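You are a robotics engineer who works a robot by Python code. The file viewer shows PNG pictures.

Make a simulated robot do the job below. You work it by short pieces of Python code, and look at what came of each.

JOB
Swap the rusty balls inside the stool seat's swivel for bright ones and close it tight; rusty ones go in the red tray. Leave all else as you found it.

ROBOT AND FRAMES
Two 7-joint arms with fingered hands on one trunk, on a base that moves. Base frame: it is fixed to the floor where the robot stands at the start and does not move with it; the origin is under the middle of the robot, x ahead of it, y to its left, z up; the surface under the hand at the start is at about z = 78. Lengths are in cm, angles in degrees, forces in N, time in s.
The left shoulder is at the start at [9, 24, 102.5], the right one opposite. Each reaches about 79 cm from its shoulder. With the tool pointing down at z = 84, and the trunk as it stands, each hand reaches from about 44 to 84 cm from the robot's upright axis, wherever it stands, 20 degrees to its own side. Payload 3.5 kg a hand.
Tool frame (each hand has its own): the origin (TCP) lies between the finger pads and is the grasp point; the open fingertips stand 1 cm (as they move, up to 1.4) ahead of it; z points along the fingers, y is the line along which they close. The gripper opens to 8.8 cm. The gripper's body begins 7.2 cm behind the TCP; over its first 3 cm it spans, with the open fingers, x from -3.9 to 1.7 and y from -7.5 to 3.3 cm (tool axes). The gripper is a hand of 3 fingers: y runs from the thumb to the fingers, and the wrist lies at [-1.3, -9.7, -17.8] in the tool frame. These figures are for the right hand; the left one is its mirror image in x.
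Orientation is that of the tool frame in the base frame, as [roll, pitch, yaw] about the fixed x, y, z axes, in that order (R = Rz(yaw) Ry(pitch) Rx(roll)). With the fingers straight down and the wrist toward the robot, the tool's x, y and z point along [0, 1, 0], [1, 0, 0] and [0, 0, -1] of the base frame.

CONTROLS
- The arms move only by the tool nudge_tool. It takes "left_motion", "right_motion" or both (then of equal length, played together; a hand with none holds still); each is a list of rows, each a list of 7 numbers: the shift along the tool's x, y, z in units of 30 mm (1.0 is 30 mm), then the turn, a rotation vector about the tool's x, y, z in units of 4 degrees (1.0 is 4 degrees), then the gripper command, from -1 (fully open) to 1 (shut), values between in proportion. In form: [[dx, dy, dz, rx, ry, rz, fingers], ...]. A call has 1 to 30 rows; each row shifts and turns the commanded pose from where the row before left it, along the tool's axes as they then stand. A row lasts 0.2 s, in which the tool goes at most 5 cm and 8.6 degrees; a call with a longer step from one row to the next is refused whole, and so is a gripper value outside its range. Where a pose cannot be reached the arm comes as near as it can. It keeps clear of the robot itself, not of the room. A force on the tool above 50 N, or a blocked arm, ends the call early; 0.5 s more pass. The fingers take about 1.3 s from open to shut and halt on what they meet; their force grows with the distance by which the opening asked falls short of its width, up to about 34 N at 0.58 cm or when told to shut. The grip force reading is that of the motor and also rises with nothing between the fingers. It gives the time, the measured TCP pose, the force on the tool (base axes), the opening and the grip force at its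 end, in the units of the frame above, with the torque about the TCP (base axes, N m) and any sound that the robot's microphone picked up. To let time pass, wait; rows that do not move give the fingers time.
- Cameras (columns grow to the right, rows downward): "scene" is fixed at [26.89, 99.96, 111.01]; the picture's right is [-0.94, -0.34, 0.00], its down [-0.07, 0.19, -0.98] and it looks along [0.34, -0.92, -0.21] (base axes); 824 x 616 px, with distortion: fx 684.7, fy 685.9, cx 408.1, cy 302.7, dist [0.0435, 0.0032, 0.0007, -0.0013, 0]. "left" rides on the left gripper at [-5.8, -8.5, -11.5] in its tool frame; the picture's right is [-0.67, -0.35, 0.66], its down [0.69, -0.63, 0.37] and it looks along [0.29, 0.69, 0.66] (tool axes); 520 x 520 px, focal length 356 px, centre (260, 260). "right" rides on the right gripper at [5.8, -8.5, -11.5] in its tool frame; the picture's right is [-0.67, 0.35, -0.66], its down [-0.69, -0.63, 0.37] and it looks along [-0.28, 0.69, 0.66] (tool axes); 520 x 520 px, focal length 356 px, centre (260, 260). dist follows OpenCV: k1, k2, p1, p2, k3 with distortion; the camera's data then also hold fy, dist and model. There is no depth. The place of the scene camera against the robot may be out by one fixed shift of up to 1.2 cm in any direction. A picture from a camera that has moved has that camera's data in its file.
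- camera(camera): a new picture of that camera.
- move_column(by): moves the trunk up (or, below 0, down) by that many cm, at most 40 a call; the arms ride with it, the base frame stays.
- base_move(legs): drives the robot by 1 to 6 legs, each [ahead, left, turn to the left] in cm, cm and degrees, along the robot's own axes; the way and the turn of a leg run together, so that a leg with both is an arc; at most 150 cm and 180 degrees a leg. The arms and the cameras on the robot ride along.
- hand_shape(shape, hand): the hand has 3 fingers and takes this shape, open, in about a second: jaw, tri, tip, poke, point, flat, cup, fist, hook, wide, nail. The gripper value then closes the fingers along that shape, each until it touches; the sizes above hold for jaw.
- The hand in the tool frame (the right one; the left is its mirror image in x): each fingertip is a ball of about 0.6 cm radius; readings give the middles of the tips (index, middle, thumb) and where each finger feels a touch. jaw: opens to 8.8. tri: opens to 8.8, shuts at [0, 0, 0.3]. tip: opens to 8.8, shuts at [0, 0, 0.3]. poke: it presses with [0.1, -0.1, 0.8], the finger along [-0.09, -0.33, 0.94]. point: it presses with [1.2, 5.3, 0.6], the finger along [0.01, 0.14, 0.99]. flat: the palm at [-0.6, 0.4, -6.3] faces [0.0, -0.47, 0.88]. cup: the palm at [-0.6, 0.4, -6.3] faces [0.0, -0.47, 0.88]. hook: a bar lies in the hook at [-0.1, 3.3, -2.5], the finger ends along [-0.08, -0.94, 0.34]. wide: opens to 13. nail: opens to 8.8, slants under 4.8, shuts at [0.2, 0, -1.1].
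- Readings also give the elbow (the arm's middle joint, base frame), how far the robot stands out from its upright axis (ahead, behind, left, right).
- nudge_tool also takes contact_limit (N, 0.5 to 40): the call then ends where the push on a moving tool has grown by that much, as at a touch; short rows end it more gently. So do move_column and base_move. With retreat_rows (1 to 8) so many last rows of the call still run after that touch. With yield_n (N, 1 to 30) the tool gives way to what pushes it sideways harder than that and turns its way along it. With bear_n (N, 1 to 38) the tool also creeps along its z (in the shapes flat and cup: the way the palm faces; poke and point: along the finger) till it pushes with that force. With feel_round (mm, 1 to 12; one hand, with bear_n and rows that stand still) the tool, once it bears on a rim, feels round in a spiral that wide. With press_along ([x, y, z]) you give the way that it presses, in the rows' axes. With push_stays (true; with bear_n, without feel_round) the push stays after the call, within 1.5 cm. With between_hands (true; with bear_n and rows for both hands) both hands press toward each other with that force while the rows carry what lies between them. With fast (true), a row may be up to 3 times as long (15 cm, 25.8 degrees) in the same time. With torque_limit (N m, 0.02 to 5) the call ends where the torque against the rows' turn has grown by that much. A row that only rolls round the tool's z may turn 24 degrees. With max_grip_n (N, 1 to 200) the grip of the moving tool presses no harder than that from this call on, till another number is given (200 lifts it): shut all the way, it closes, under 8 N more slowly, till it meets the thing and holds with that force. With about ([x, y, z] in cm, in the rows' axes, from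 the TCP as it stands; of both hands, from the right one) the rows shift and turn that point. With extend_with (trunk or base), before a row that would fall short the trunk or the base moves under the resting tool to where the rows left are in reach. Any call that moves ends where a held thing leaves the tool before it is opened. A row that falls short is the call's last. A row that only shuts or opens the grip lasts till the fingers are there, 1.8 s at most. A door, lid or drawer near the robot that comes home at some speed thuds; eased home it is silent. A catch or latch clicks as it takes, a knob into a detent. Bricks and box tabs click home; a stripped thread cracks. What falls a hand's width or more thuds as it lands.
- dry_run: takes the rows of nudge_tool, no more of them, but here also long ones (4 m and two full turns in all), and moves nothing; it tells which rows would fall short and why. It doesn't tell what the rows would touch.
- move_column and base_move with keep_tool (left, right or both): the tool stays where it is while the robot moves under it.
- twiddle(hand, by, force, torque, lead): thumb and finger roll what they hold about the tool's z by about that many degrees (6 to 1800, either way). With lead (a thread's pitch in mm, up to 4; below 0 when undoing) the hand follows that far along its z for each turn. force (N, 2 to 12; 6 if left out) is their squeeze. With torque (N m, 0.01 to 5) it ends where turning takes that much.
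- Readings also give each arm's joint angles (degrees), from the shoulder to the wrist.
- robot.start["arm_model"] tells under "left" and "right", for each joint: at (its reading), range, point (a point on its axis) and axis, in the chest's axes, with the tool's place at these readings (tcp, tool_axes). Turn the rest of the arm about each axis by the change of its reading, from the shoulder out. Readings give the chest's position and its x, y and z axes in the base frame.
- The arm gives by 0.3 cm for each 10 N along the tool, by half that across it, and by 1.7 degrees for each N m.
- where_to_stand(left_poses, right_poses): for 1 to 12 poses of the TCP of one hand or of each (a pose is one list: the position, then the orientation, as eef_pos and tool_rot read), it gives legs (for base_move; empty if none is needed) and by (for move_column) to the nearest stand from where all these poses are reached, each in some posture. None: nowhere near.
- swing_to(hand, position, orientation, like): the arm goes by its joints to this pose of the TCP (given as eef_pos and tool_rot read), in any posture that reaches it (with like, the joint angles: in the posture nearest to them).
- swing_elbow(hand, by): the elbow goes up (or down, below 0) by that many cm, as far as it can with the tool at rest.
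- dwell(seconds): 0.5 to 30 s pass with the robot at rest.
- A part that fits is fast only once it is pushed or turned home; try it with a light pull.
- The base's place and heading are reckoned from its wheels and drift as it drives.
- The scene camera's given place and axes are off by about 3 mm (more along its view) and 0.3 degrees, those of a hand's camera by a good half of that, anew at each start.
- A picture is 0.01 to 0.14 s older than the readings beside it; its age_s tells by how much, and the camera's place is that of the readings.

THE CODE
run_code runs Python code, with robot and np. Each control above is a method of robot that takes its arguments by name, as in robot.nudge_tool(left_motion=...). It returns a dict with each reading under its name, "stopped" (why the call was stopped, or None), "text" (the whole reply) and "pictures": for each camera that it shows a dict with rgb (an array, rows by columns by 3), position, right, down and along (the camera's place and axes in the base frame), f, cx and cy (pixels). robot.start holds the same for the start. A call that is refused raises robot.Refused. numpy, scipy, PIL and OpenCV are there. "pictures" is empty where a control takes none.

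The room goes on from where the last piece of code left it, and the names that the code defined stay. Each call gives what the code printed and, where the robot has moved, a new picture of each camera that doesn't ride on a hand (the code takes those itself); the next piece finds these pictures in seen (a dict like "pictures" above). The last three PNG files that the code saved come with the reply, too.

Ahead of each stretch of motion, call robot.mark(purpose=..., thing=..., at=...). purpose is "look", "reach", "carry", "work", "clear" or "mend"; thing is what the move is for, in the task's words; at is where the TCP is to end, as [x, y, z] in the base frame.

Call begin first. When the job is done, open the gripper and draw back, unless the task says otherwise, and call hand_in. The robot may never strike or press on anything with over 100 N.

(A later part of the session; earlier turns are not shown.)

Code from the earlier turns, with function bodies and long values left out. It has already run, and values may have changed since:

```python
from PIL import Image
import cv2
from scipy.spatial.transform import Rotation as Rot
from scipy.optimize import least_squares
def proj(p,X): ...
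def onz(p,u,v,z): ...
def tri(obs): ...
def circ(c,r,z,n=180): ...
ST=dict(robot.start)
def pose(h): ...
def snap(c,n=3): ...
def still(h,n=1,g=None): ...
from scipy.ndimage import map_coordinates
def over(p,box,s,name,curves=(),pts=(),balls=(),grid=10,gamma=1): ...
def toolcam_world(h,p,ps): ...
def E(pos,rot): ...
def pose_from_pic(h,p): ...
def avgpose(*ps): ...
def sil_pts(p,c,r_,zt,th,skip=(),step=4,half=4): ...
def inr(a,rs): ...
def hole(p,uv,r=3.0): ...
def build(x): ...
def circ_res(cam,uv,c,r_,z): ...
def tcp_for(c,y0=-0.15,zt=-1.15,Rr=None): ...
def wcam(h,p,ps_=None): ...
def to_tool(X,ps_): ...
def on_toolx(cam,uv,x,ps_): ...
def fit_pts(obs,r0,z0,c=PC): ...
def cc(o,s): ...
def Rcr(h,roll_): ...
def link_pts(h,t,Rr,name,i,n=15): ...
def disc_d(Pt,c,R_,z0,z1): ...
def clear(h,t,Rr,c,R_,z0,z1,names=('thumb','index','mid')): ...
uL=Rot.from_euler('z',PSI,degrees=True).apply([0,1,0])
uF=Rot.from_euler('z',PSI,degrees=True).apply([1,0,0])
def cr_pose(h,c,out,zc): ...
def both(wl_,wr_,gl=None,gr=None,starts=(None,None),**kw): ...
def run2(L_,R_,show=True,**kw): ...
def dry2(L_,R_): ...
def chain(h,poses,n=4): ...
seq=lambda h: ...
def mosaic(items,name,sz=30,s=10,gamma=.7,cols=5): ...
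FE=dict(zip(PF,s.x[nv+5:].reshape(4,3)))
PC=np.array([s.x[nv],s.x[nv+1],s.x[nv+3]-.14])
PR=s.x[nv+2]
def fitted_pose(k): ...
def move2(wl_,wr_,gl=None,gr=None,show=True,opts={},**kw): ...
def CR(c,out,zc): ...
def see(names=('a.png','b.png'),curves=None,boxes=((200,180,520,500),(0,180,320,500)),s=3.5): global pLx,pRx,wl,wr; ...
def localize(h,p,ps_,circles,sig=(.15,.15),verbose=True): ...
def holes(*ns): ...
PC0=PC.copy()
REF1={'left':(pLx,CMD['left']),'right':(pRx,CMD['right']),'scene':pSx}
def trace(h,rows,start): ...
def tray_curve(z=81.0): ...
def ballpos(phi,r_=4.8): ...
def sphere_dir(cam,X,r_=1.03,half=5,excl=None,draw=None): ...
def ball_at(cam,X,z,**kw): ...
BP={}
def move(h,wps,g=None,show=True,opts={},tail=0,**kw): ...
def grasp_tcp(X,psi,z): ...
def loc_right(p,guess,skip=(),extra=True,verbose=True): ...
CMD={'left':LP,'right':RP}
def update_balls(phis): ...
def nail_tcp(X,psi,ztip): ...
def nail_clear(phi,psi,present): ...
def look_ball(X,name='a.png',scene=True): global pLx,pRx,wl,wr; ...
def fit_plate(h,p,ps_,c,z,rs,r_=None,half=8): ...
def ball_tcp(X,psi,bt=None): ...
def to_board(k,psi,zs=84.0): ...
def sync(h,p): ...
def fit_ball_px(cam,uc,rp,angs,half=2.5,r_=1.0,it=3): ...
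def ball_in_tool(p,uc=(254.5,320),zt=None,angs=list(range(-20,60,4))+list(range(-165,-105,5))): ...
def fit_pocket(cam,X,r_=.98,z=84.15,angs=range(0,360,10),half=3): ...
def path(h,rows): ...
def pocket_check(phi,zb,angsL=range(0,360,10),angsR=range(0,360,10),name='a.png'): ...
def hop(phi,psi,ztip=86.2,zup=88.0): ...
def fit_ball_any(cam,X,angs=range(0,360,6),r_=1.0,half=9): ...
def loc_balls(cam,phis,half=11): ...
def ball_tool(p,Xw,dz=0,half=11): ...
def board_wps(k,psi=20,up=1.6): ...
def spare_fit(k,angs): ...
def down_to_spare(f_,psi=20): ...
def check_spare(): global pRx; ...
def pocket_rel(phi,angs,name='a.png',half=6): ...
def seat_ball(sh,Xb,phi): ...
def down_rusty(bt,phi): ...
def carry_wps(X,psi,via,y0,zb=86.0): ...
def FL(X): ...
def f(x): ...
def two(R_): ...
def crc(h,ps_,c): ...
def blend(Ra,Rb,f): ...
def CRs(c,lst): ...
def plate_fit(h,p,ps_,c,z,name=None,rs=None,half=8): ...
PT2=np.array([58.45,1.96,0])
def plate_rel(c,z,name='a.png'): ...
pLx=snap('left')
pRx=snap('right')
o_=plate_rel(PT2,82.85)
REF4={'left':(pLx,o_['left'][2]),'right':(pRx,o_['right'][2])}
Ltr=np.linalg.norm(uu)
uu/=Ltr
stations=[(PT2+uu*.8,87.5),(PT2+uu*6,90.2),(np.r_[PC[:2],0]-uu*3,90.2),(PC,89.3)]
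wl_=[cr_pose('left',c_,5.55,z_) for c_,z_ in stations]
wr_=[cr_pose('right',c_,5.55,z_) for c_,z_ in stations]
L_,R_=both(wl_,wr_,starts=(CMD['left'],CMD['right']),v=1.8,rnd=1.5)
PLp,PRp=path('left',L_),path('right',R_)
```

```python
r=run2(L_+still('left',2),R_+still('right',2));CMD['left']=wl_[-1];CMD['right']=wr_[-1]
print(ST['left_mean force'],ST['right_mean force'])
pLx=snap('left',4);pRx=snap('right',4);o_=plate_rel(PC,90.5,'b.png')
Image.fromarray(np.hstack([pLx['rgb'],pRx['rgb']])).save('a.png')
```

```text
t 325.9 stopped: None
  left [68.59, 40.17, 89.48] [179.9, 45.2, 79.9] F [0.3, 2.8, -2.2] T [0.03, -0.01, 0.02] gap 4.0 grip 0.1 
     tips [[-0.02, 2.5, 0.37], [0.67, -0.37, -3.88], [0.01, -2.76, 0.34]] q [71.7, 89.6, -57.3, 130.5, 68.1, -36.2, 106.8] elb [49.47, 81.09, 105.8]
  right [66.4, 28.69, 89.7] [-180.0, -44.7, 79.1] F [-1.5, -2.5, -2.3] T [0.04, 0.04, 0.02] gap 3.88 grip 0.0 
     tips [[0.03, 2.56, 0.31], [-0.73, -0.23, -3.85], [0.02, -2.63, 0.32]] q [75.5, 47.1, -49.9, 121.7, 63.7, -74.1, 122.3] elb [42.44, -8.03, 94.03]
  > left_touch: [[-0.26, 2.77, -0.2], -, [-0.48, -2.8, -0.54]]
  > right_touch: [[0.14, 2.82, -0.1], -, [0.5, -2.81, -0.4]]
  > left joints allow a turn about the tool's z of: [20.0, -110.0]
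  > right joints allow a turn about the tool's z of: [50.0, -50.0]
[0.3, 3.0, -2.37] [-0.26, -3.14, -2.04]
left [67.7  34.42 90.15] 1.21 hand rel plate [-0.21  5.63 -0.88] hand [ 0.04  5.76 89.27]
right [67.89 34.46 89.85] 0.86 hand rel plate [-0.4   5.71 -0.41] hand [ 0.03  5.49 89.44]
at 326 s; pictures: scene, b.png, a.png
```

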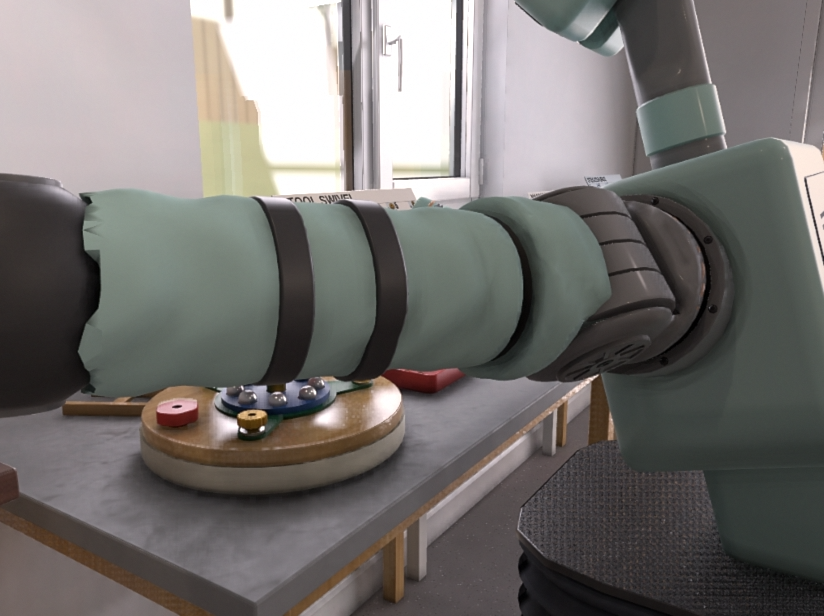

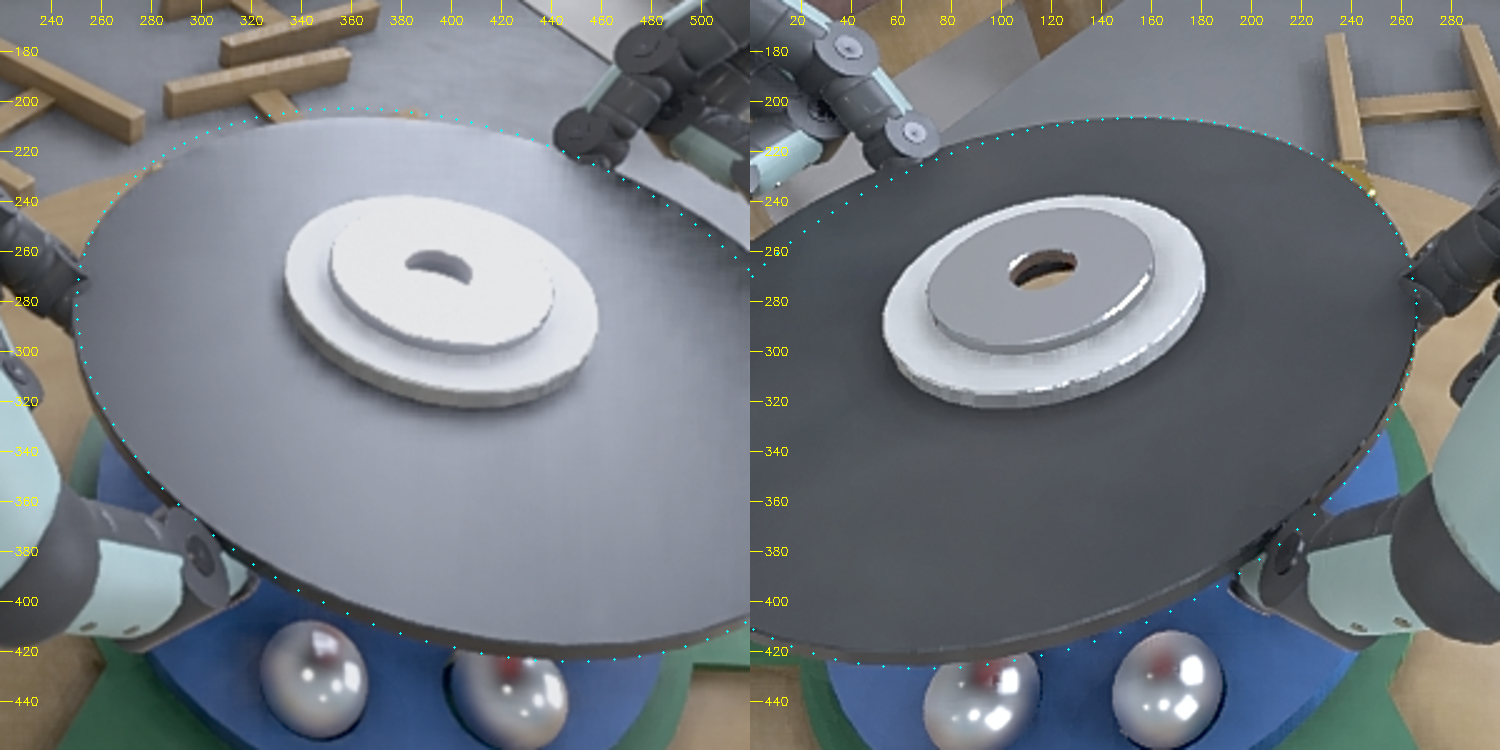

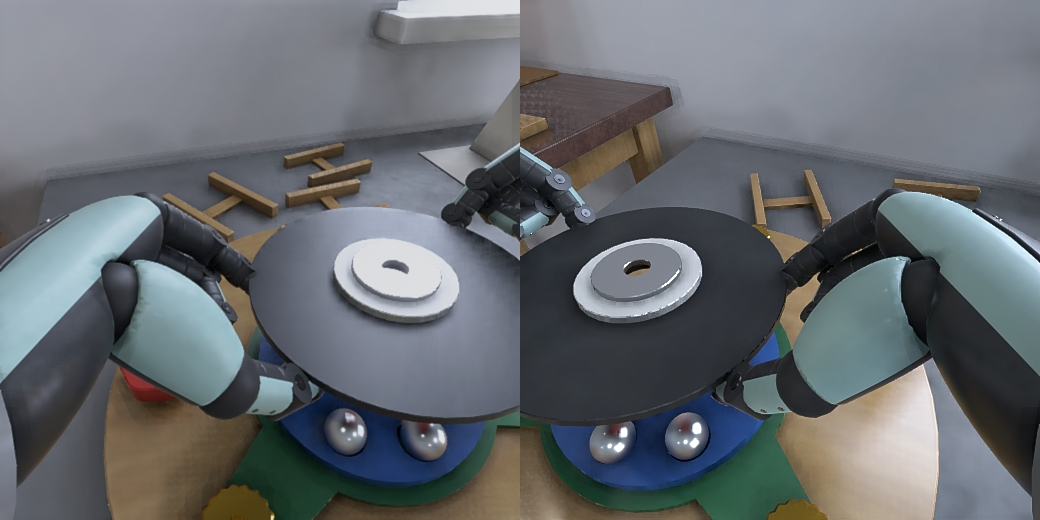

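```python
def circ3(c,r_,n,angs):
    n=np.array(n,float);n/=np.linalg.norm(n);e1=np.array([1.,0,0])-n*n[0];e1/=np.linalg.norm(e1);e2=np.cross(n,e1);a=np.radians(np.array(angs,float))[:,None]
    return np.array(c)+r_*(np.cos(a)*e1+np.sin(a)*e2)
def edges3(cam,c,r_,n,angs,half,thr=.8):
    img=255*(cam['rgb']/255.)**.6;U=proj(cam,circ3(c,r_,n,angs));U2=proj(cam,circ3(c,r_,n,np.array(angs)+1));out=[];s=np.arange(-half,half+.01,.2)
    for u,u2,a in zip(U,U2,angs):
        if not(3<u[0]<516 and 3<u[1]<516): continue
        t=(u2-u)/np.linalg.norm(u2-u);nn=np.array([t[1],-t[0]])
        prof=np.mean([np.stack([map_coordinates(img[:,:,k],[u[1]+s*nn[1]+o*t[1],u[0]+s*nn[0]+o*t[0]],order=3,prefilter=False) for k in range(3)],1) for o in(-.7,0,.7)],0)
        g=np.linalg.norm(np.gradient(prof,axis=0),axis=1);i=np.argmax(g)
        if 0<i<len(s)-1 and g[i]>thr: out.append((*(u+(s[i]+.2*(g[i-1]-g[i+1])/(2*(g[i-1]-2*g[i]+g[i+1])))*nn),a))
    return np.array(out).reshape(-1,3)
def res3(cam,E,c,r_,n):
    if len(E)==0: return np.zeros(0)
    a=E[:,2].copy()
    for it in range(2):
        U=proj(cam,circ3(c,r_,n,a));T=proj(cam,circ3(c,r_,n,a+1))-U;L=np.linalg.norm(T,axis=1);T/=L[:,None];a=a+np.clip(((E[:,:2]-U)*T).sum(1)/L,-25,25)
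    return (E[:,:2]-U)[:,0]*T[:,1]-(E[:,:2]-U)[:,1]*T[:,0]
def A(rs,st=3): return [a for a in range(0,360,st) if inr(a,rs)]
print({k:np.round(v,2) for k,v in FE.items()})
ims=[]
for h,p_ in(('left',pLx),('right',pRx)):
    w_=o_[h][1];ims.append(over(w_,(180,340,520,520) if h=='left' else (0,340,340,520),4,None,curves=[circ(PC0,6.17,84.15)]+[circ(FE[n],.355,85.26,20) for n in('n1','n2')],balls=[(BP[k],1) for k in(168,213,123)],gamma=.7,grid=20))
Image.fromarray(np.vstack(ims)).save('a.png')
ims=[]
for h in('left','right'):
    w_=toolcam_world(h,*REF1[h]);ims.append(over(w_,(180,340,520,520) if h=='left' else (0,340,340,520),4,None,curves=[circ(PC0,6.17,84.15)]+[circ(FE[n],.355,85.26,20) for n in('n1','n2')],gamma=.7,grid=20))
Image.fromarray(np.vstack(ims)).save('b.png')
```

```text
{'n2': array([60.29, 26.24, 85.26]), 'n3': array([77.98, 32.16, 85.26]), 'red': array([67.47, 34.34, 88.53]), 'n1': array([64.09, 44.63, 85.26])}
at 326 s; pictures: a.png, b.png
```

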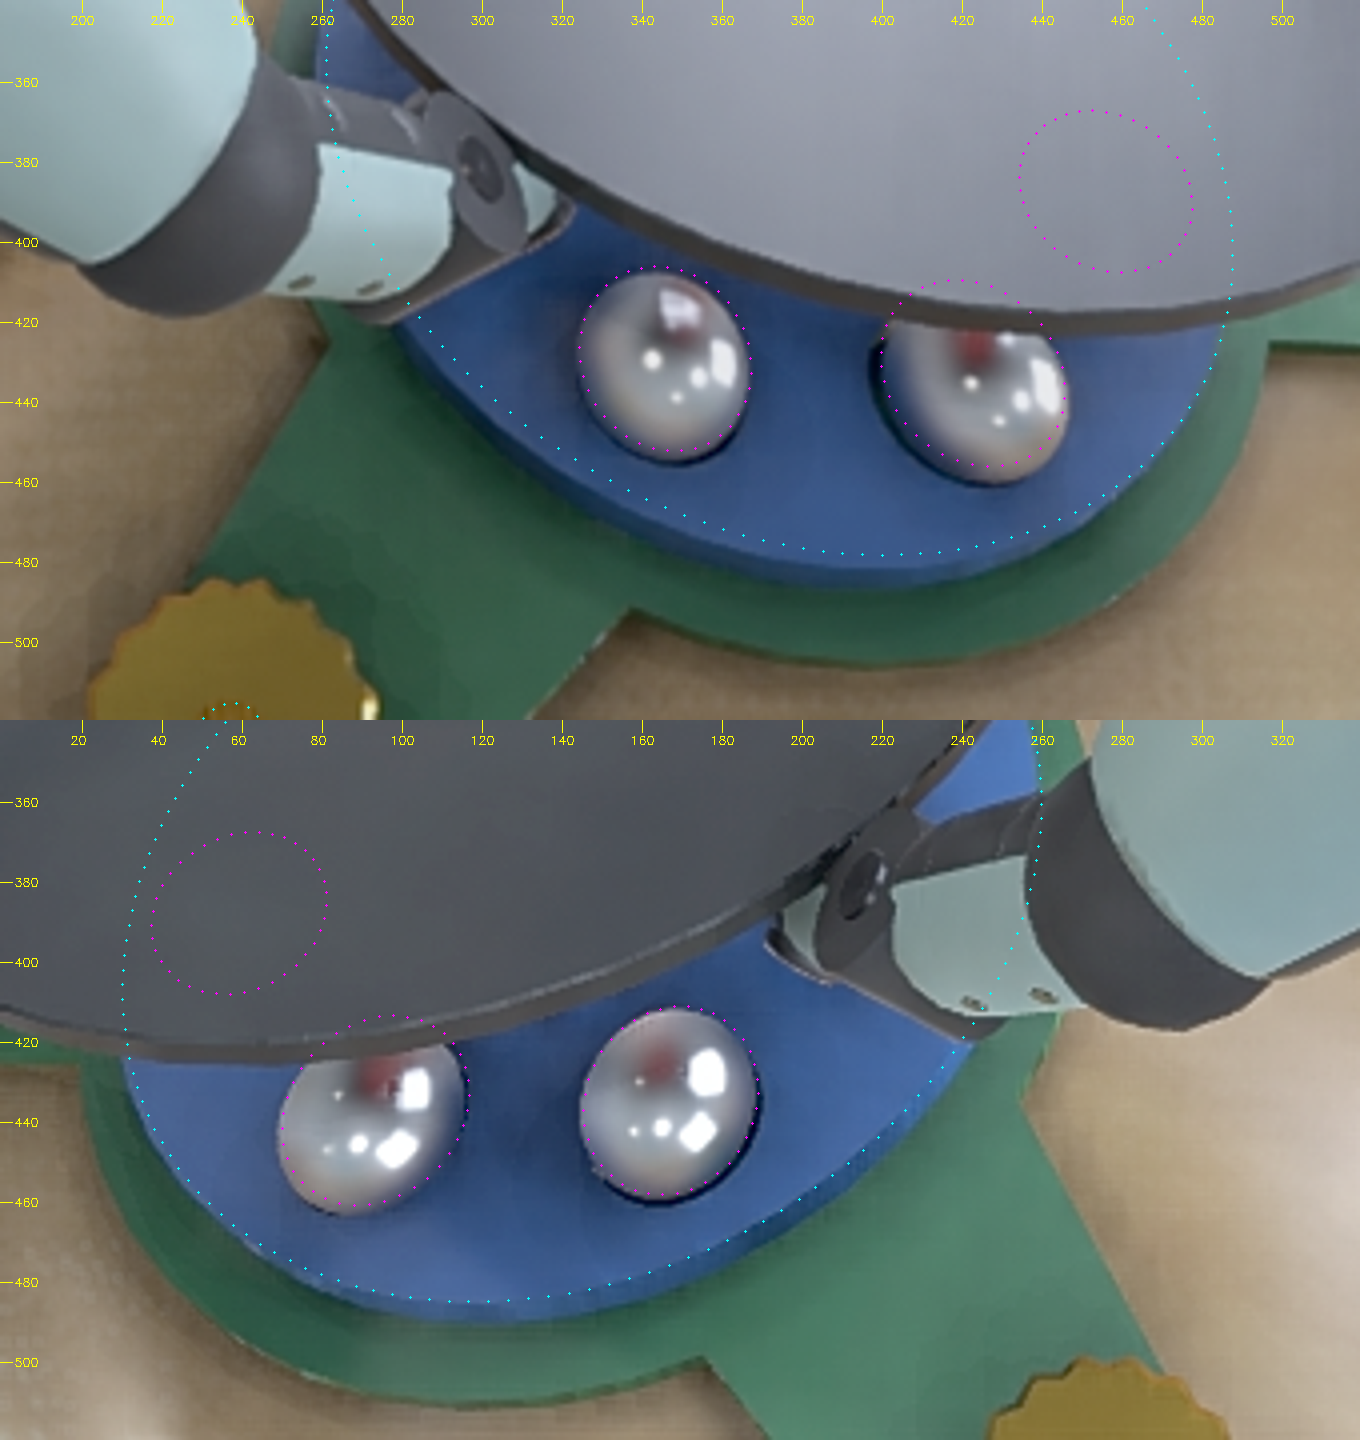

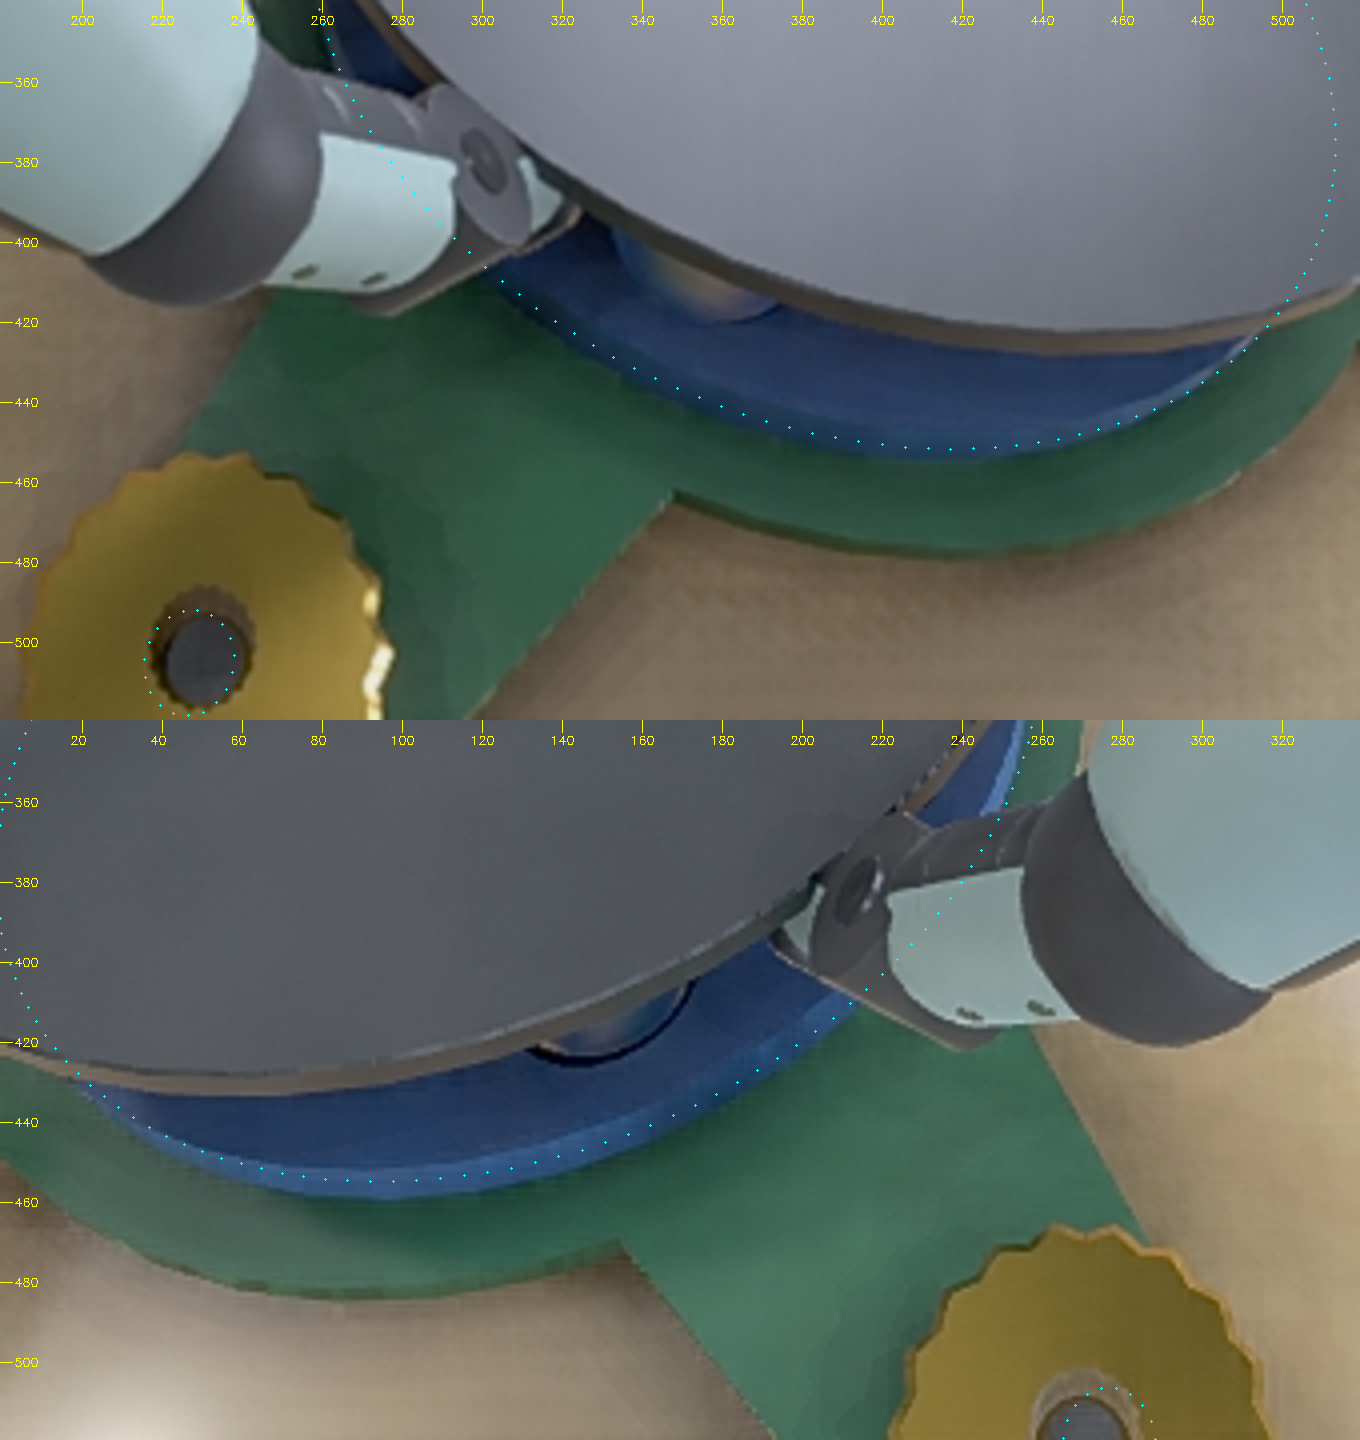

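```python
RIM={'left':[(340,360),(0,45),(75,105),(135,205)],'right':[(320,360),(0,25),(135,200),(235,262),(298,320)]}
def stack_fit(cams,c0,n0=(0,0,1),sig=(.12,.15),name=None,verbose=True):
    """plate rim (top edge) seen from both hands; each hand's pose may shift a little"""
    x=np.r_[c0,n0[0]/n0[2],n0[1]/n0[2],np.zeros(6)]
    def mk(x):
        out={}
        for i,h in enumerate(('left','right')):
            p_,ps_=cams[h];s_=1 if i==0 else -1
            out[h]=toolcam_world(h,p_,(ps_[0]+s_*x[5:8]/2,Rot.from_rotvec(np.radians(s_*x[8:11]/2)).as_matrix()@ps_[1]))
        return out
    for hf in(7,3.5,2):
        W=mk(x);E={h:edges3(W[h],x[:3],PR,[x[3],x[4],1],A(RIM[h]),hf,1.0) for h in W}
        def f(x):
            W=mk(x);return np.concatenate([res3(W[h],E[h],x[:3],PR,[x[3],x[4],1])/.6 for h in W]+[x[5:8]/sig[0]/1.4,x[8:11]/sig[1]/1.4])
        s=least_squares(f,x,loss='soft_l1');x=s.x
    W=mk(x);n=np.array([x[3],x[4],1]);n/=np.linalg.norm(n)
    if verbose: print('centre',x[:3].round(2),'tilt down toward F,L',np.degrees([n@uF,n@uL]).round(2),'hand diff',x[5:].round(2),'rms',round(float(np.sqrt(np.mean(s.fun**2))*.6),2))
    return x[:3],n,W
def circle_fit(W,c,r_,n,angs,hfs=(3,1.5),hands=('left','right'),fix_r=False,thr=.8):
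    x=np.r_[c,r_]
    for hf in hfs:
        E={h:edges3(W[h],x[:3],x[3],n,angs[h] if isinstance(angs,dict) else angs,hf,thr) for h in hands}
        s=least_squares(lambda x:np.concatenate([res3(W[h],E[h],x[:3],x[3],n)/.4 for h in hands]+[[(x[3]-r_)/(.002 if fix_r else .3)],(x[:3]-c)/1.0]),x,loss='soft_l1');x=s.x
    return x[:3],x[3],float(np.sqrt(np.mean(s.fun**2))*.4),[len(E[h]) for h in hands]
def stack_show(W,items,name,s=5,boxes=((325,215,475,335),(45,215,195,335)),pts=()):
    Image.fromarray(np.hstack([over(W[h],b,s,None,curves=[circ3(c,r_,n,range(0,360,8 if r_>1 else 20)) for c,r_,n in items],pts=pts,gamma=1.0 if h=='left' else .7) for h,b in zip(('left','right'),boxes)])).save(name)
NOW={h:(p_,o_[h][2]) for h,p_ in(('left',pLx),('right',pRx))}
cN,nN,WN=stack_fit(NOW,np.r_[PC[:2]+[.3,.05],90.2],(uF[0]*.07,uF[1]*.07,1))
c1,n1_,W1=stack_fit({h:REF1[h] for h in('left','right')},np.r_[PC[:2],87.2])
c4,n4,W4=stack_fit(REF4,np.r_[PT2[:2],83.0])
for nm,(c_,n_,W_) in(('now',(cN,nN,WN)),('ref1',(c1,n1_,W1))):
    a_=circle_fit(W_,c_+n_*.45,2.7,n_,A([(300,360),(0,60)],6),hfs=(6,2));print(nm,'white',a_,(a_[0]-c_).round(2))
stack_show(WN,[(cN,PR,nN)],'a.png',s=2.5,boxes=((220,160,520,460),(0,160,300,460)))
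stack_show(WN,[(cN+nN*.7,.52,nN),(cN+nN*.7,1.85,nN),(cN+nN*.45,2.7,nN)],'b.png')
stack_show(W1,[(c1+n1_*.7,.52,n1_),(c1+n1_*.7,1.85,n1_),(c1+n1_*.45,2.7,n1_)],'c.png')
```

```text
centre [67.63 34.42 90.32] tilt down toward F,L [ 3.44 -0.04] hand diff [-0.16 -0.17  0.13  0.28 -0.7  -0.01] rms 0.39
centre [67.41 34.31 87.25] tilt down toward F,L [ 0.09 -0.3 ] hand diff [-0.01  0.14 -0.13  0.16 -1.73 -0.  ] rms 0.76
centre [58.47  1.85 83.09] tilt down toward F,L [ 0.53 -0.15] hand diff [-0.32 -0.3   0.18  0.04 -0.42 -0.  ] rms 0.36
now white (array([67.53, 34.42, 90.85]), np.float64(2.743159942709127), 0.44943356882027197, [21, 21]) [-0.1  -0.    0.52]
ref1 white (array([67.23, 34.34, 87.75]), np.float64(2.810238917229871), 0.7548878089515187, [18, 21]) [-0.18  0.03  0.49]
at 326 s; pictures: a.png, b.png, c.png
```

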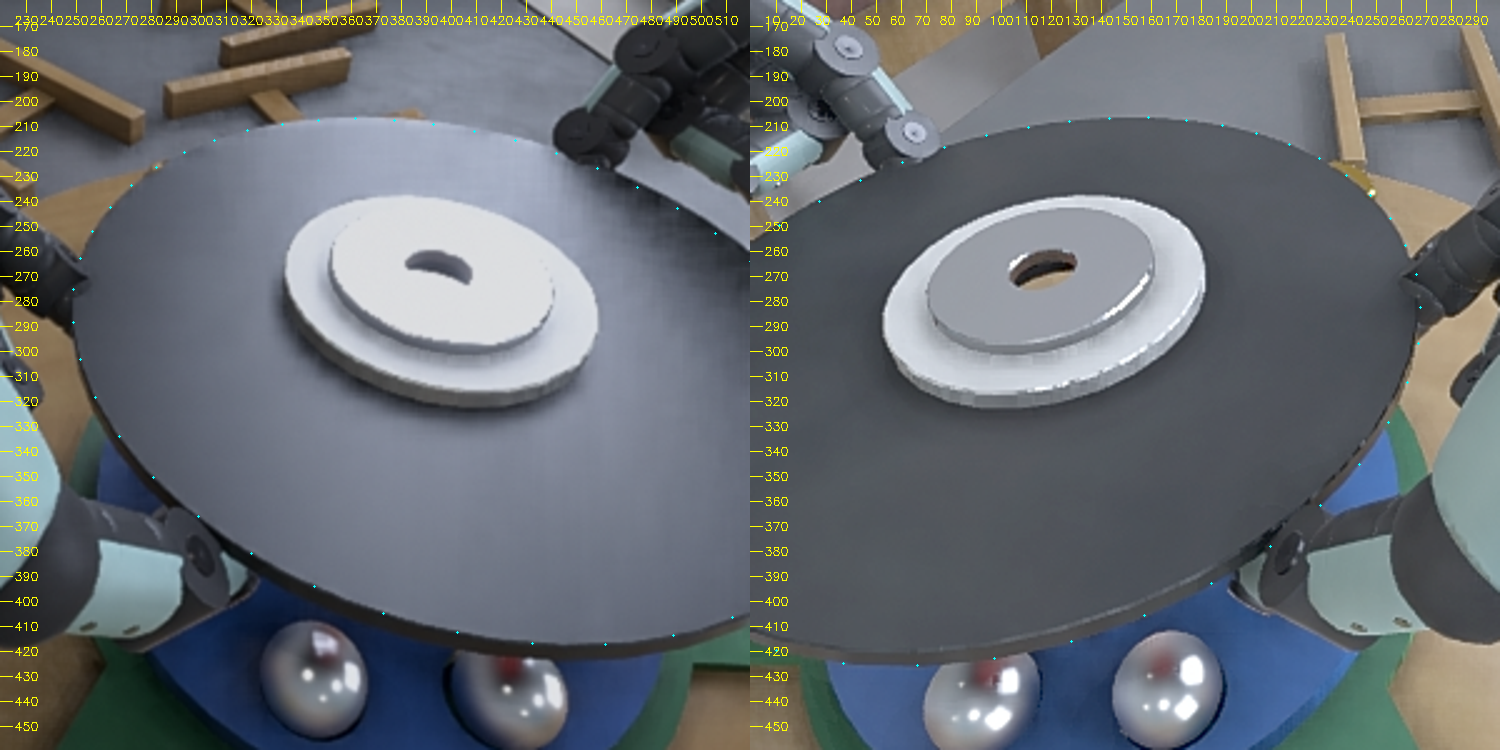

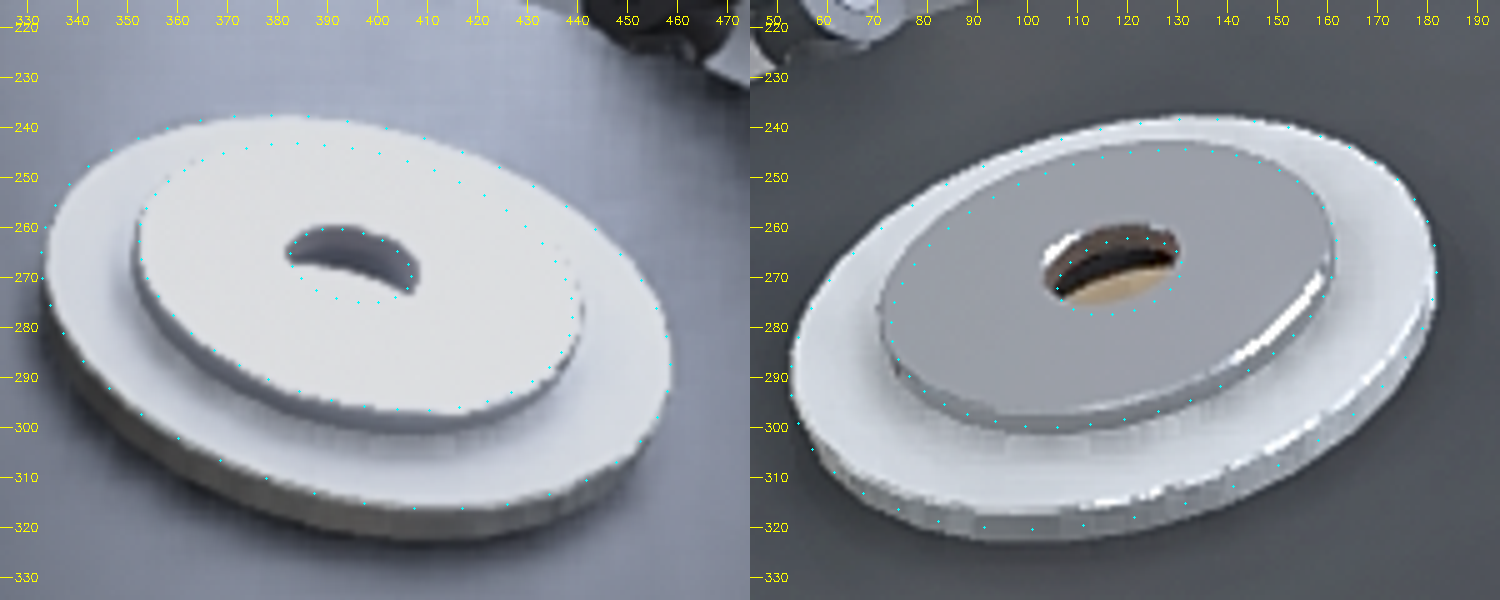

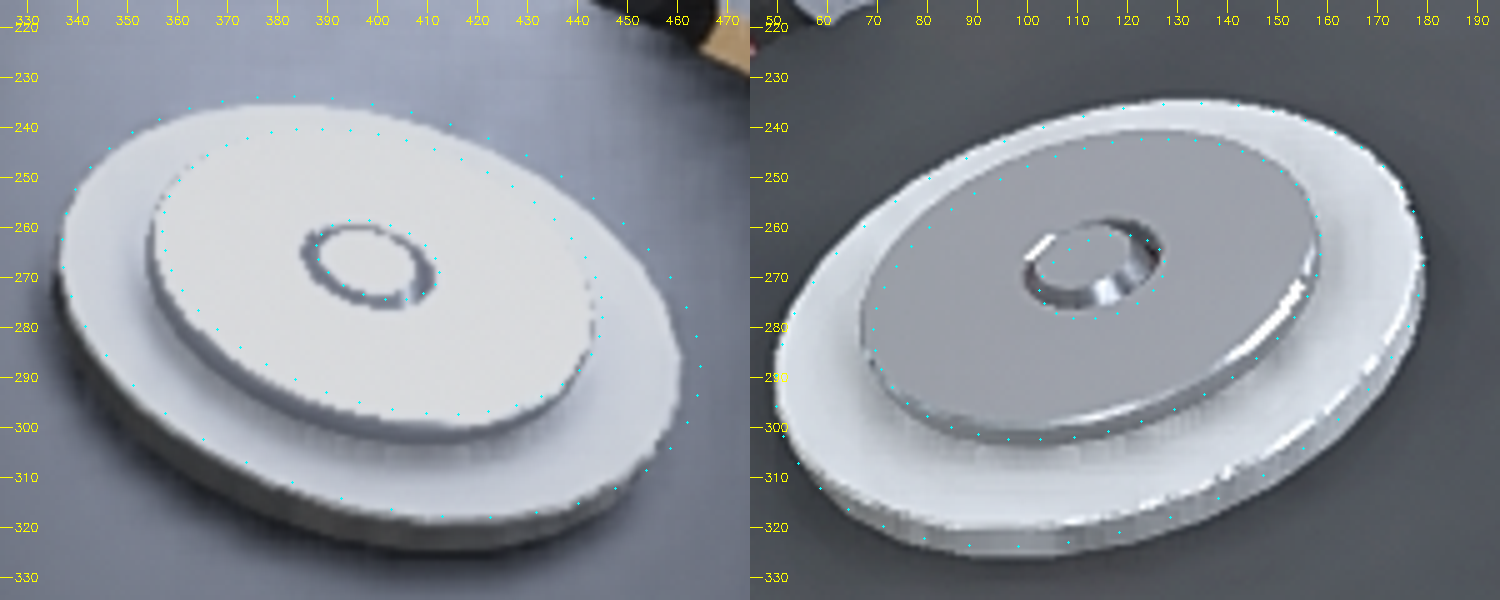

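```python
def shift2(d,dl=(0,0,0),dr=(0,0,0),via=None,**kw):
    d=np.array(d,float)
    wl_=[(CMD['left'][0]+d+dl,CMD['left'][1])];wr_=[(CMD['right'][0]+d+dr,CMD['right'][1])]
    if via is not None: wl_=[(CMD['left'][0]+via,CMD['left'][1])]+wl_;wr_=[(CMD['right'][0]+via,CMD['right'][1])]+wr_
    return move2(wl_,wr_,**kw)
r=shift2([-.22,-.1,-2.5],via=np.array([-.2,-.09,-1.2]),v=.55,rnd=.3)
pLx=snap('left',5);pRx=snap('right',5)
def cams_now():
    out={}
    for h,p_ in(('left',pLx),('right',pRx)):
        ps_=avgpose(pose(h),pose_from_pic(h,p_));out[h]=(p_,(ps_[0],avgpose(ps_,CMD[h])[1]))
    return out
NOW=cams_now();cN,nN,WN=stack_fit(NOW,cN+[-.22,-.1,-2.5],nN)
Image.fromarray(np.vstack([np.hstack([pLx['rgb'],pRx['rgb']]),two(REF1)])).save('a.png')
stack_show(WN,[],'b.png',s=14,boxes=((370,245,420,290),(92,245,142,290)))
```

```text
t 327.5 stopped: None
  left [68.4, 39.98, 87.05] [179.9, 45.2, 79.8] F [1.2, 3.1, -1.9] T [-0.03, -0.04, 0.02] gap 3.96 grip 0.1 
     tips [[0.01, 2.63, 0.4], [0.67, -0.37, -3.88], [0.02, -2.71, 0.17]] q [67.5, 87.6, -57.1, 130.2, 61.5, -35.2, 109.1] elb [49.88, 81.32, 103.62]
  right [66.24, 28.62, 87.13] [-180.0, -44.7, 79.1] F [-0.2, -3.1, -3.1] T [0.02, -0.02, 0.0] gap 3.96 grip 0.0 
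     tips [[0.03, 2.56, 0.31], [-0.73, -0.23, -3.85], [-0.08, -2.75, 0.18]] q [71.9, 46.4, -50.8, 121.6, 59.2, -71.9, 121.2] elb [41.5, -7.87, 92.49]
  > left_touch: [[-0.19, 2.77, -0.24], -, [-0.5, -2.79, -0.59]]
  > right_touch: [[0.24, 2.76, -0.25], -, [0.67, -2.84, -0.47]]
  > left joints allow a turn about the tool's z of: [360.0, -110.0]
  > right joints allow a turn about the tool's z of: [50.0, -350.0]
centre [67.43 34.29 87.89] tilt down toward F,L [ 3.64 -0.45] hand diff [ 0.01 -0.07  0.01 -0.54  0.04  0.01] rms 0.64
at 327 s; pictures: scene, a.png, b.png
```

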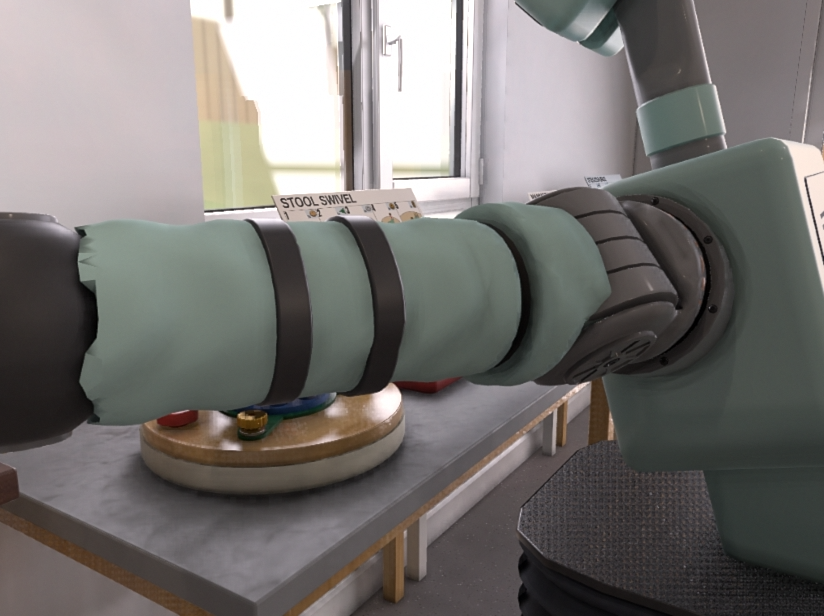

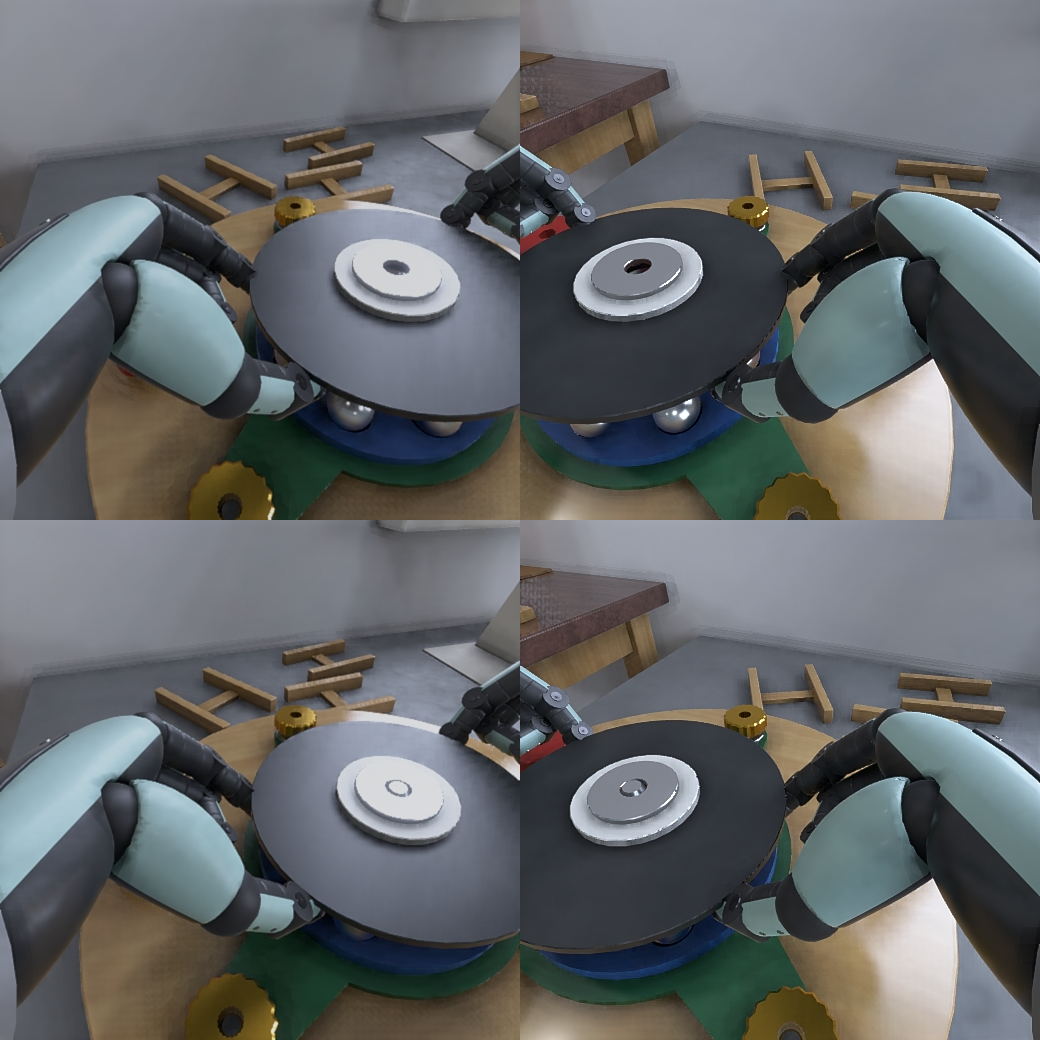

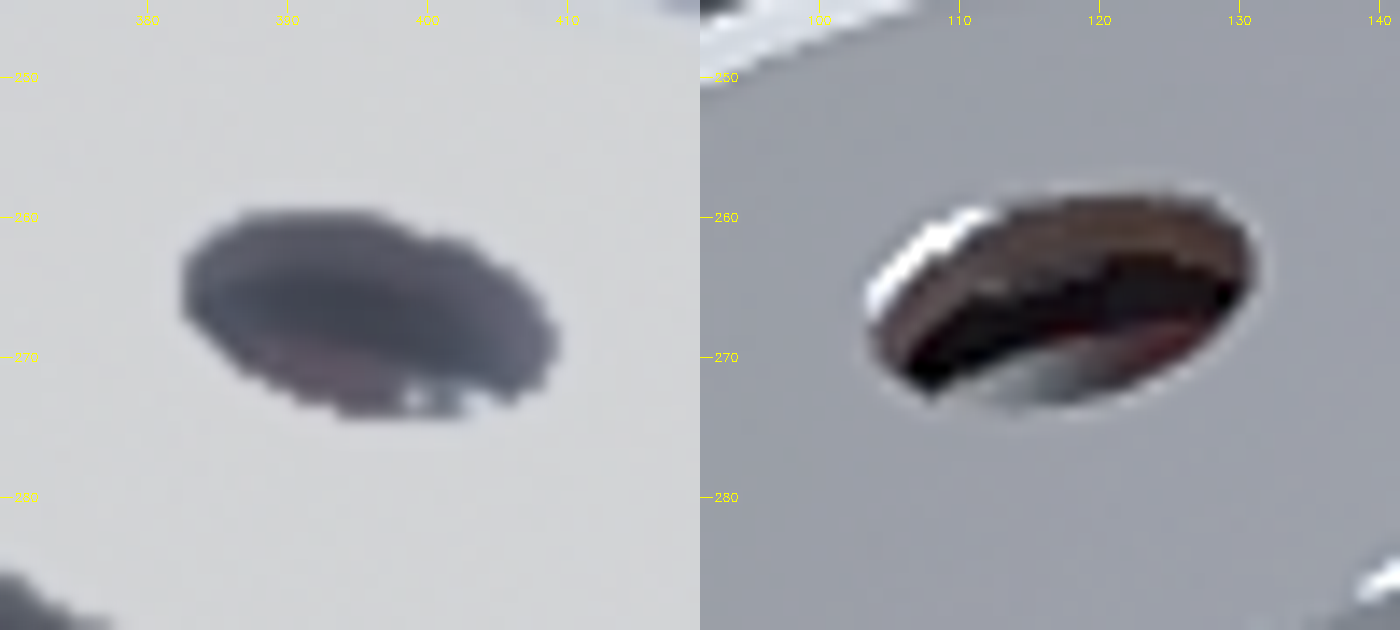

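```python
def gray(p): 
    a=np.log(p['rgb'].astype(np.float32)+12);return a
def track(wa,wb,uv,z,hs=11,plane=None):
    """patch round uv of picture a (on the plane z) found in picture b; returns X, uv_b, score"""
    X0=onz(wa,*uv,z);g=np.arange(-hs,hs+1.);U,V=np.meshgrid(uv[0]+g,uv[1]+g);ok=(U>0)&(U<518)&(V>0)&(V<518);U,V=U[ok],V[ok]
    d=wa['along']+((U-wa['cx'])/wa['f'])[:,None]*wa['right']+((V-wa['cy'])/wa['f'])[:,None]*wa['down']
    Xs=wa['position']+d*((z-wa['position'][2])/d[:,2])[:,None];Ub=proj(wb,Xs);k=(Ub[:,1]<513)&(Ub[:,0]>5)&(Ub[:,0]<514);Ub=Ub[k]
    Ia=cv2.GaussianBlur(gray(wa),(0,0),.8);Ib=cv2.GaussianBlur(gray(wb),(0,0),.8)
    T=np.stack([map_coordinates(Ia[:,:,c],[V[k],U[k]],order=1) for c in range(3)],1);T-=T.mean(0);T/=np.linalg.norm(T)
    def r_(s):
        Q=np.stack([map_coordinates(Ib[:,:,c],[Ub[:,1]+s[1],Ub[:,0]+s[0]],order=3,prefilter=False) for c in range(3)],1);Q-=Q.mean(0);return (Q/np.linalg.norm(Q)-T).ravel()
    best=min(((np.sum(r_((a,b))**2),a,b) for a in range(-6,7,2) for b in range(-6,7,2)))
    s=least_squares(r_,best[1:],diff_step=1e-2,x_scale=1.) if False else least_squares(lambda q:r_(q-10),np.array(best[1:])+10.,diff_step=2e-3)
    Hs=s.jac.T@s.jac;return X0,proj(wb,X0)[0]+s.x-10,1-s.cost,Hs/np.trace(Hs)*2
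PATCH={'left':[((297,191),85.26,9),((230,462),85.26,13),((205,478),85.26,12),((257,478),85.26,12),((348,463),83.45,11),((262,420),83.3,7),((420,478),83.3,9),((470,465),83.3,9),((322,492),83.3,9),((85,440),83.1,10),((230,197),83.1,7),
   ((163,172),79.2,10),((208,152),79.2,10),((272,182),79.2,10),((288,137),79.2,9),((340,124),79.2,9),((372,141),79.2,8),((358,158),79.2,8),((392,183),79.2,8),((426,131),78.1,9),((40,155),78,12)],
 'right':[((224,190),85.26,9),((270,474),85.26,13),((243,490),85.26,12),((297,488),85.26,12),((154,470),83.45,11),((90,483),83.3,9),((40,473),83.3,9),((172,495),83.3,9),((436,440),83.1,10),((290,197),83.1,7),
   ((234,152),79.2,9),((290,148),79.2,9),((306,197),79.2,8),((383,158),79.2,9),((468,166),79.2,9),((480,192),79.2,9),((336,192),79.2,8),((180,117),78,12)]}
def relpose(h,ref,now,patches):
    wa=toolcam_world(h,*ref);wb=toolcam_world(h,*now);obs=[track(wa,wb,uv,z,hs) for uv,z,hs in patches]
    obs=[o for o in obs if o[2]>.85]
    def mk(x): return now[1][0]+x[:3],Rot.from_rotvec(np.radians(x[3:])).as_matrix()@now[1][1]
    def f(x):
        w_=toolcam_world(h,now[0],mk(x));out=[]
        for X,uv,sc,Hs in obs:
            ev,V_=np.linalg.eigh(Hs);out+=list(np.sqrt(np.minimum(ev,1))*(V_.T@(proj(w_,X)[0]-uv))/.25)
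        return np.r_[out,x[:3]/.3,x[3:]/.4]
    s=least_squares(f,np.zeros(6),loss='soft_l1');cov=np.linalg.inv(s.jac.T@s.jac)
    print(h,len(obs),'corr',s.x.round(3),'sd',np.sqrt(np.diag(cov)).round(3),'rms px',round(float(np.sqrt(np.mean(s.fun[:-6]**2))*.25),2))
    return toolcam_world(h,now[0],mk(s.x))
WR={h:relpose(h,REF1[h],NOW[h],PATCH[h]) for h in('left','right')};W1={h:toolcam_world(h,*REF1[h]) for h in('left','right')}
def hole_px(p,uc,ax,ang):
    img=p['rgb'].astype(float).mean(2);pts=[]
    base=np.median(img[int(uc[1])-3:int(uc[1])+3,int(uc[0])+19:int(uc[0])+24])
    Rm=np.array([[np.cos(ang),-np.sin(ang)],[np.sin(ang),np.cos(ang)]])
    for a in np.radians(range(0,360,8)):
        v=Rm@(np.array(ax)*[np.cos(a),np.sin(a)]);L=np.linalg.norm(v);v/=L;s=np.arange(L+4,L-3,-.1)
        pr_=np.abs(map_coordinates(img,[uc[1]+s*v[1],uc[0]+s*v[0]],order=1)-base)
        if pr_.max()>30: pts.append(np.array(uc)+v*s[np.argmax(pr_>min(pr_.max()/2,40))])
    e=cv2.fitEllipse(np.array(pts,np.float32));return np.array(e[0]),e,len(pts)
hl=hole_px(pLx,(395.8,267.2),(13.6,7.2),.2);hr=hole_px(pRx,(117.2,266.1),(14.2,7.4),-.25)
h1l=hole_px(REF1['left'][0],(398.3,268),(13.6,7.8),.25);h1r=hole_px(REF1['right'][0],(112.8,267.3),(14.2,8.2),-.27)
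print(hl,hr,h1l,h1r,sep='\n')
Hn=tri([(WR['left'],*hl[0]),(WR['right'],*hr[0])]);H1=tri([(W1['left'],*h1l[0]),(W1['right'],*h1r[0])]);S1=tri([(W1['left'],398.2,266.4),(W1['right'],111.3,266.6)])
print(Hn,H1,S1,'offset',Hn[0]-H1[0],Hn[0]-S1[0])
stack_show(W1,[],'b.png',s=14,boxes=((370,245,420,290),(92,245,142,290)))
```

```text
left 19 corr [ 0.01 -0.07  0.16 -0.15  0.05  0.21] sd [0.01 0.01 0.02 0.04 0.04 0.03] rms px 1.13
right 18 corr [-0.04  0.24  0.21  0.01  0.09 -0.11] sd [0.01 0.01 0.03 0.06 0.04 0.03] rms px 0.46
(array([395.65, 266.97]), ((395.6521911621094, 266.9742736816406), (14.363441467285156, 27.36884307861328), 101.58895111083984), 45)
(array([117.23, 265.81]), ((117.22706604003906, 265.8145751953125), (14.793806076049805, 28.413530349731445), 79.53026580810547), 44)
(array([398.2 , 267.75]), ((398.1950378417969, 267.7531433105469), (15.924052238464355, 27.47959327697754), 105.81928253173828), 44)
(array([112.76, 267.12]), ((112.75853729248047, 267.1225280761719), (16.888654708862305, 28.262178421020508), 74.00650787353516), 39)
(array([67.44, 34.49, 89.02]), [0.03, 0.03]) (array([67.38, 34.42, 88.08]), [0.01, 0.01]) (array([67.36, 34.45, 88.15]), [0.04, 0.04]) offset [0.06 0.07 0.95] [0.07 0.04 0.88]
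at 327 s; pictures: b.png
```

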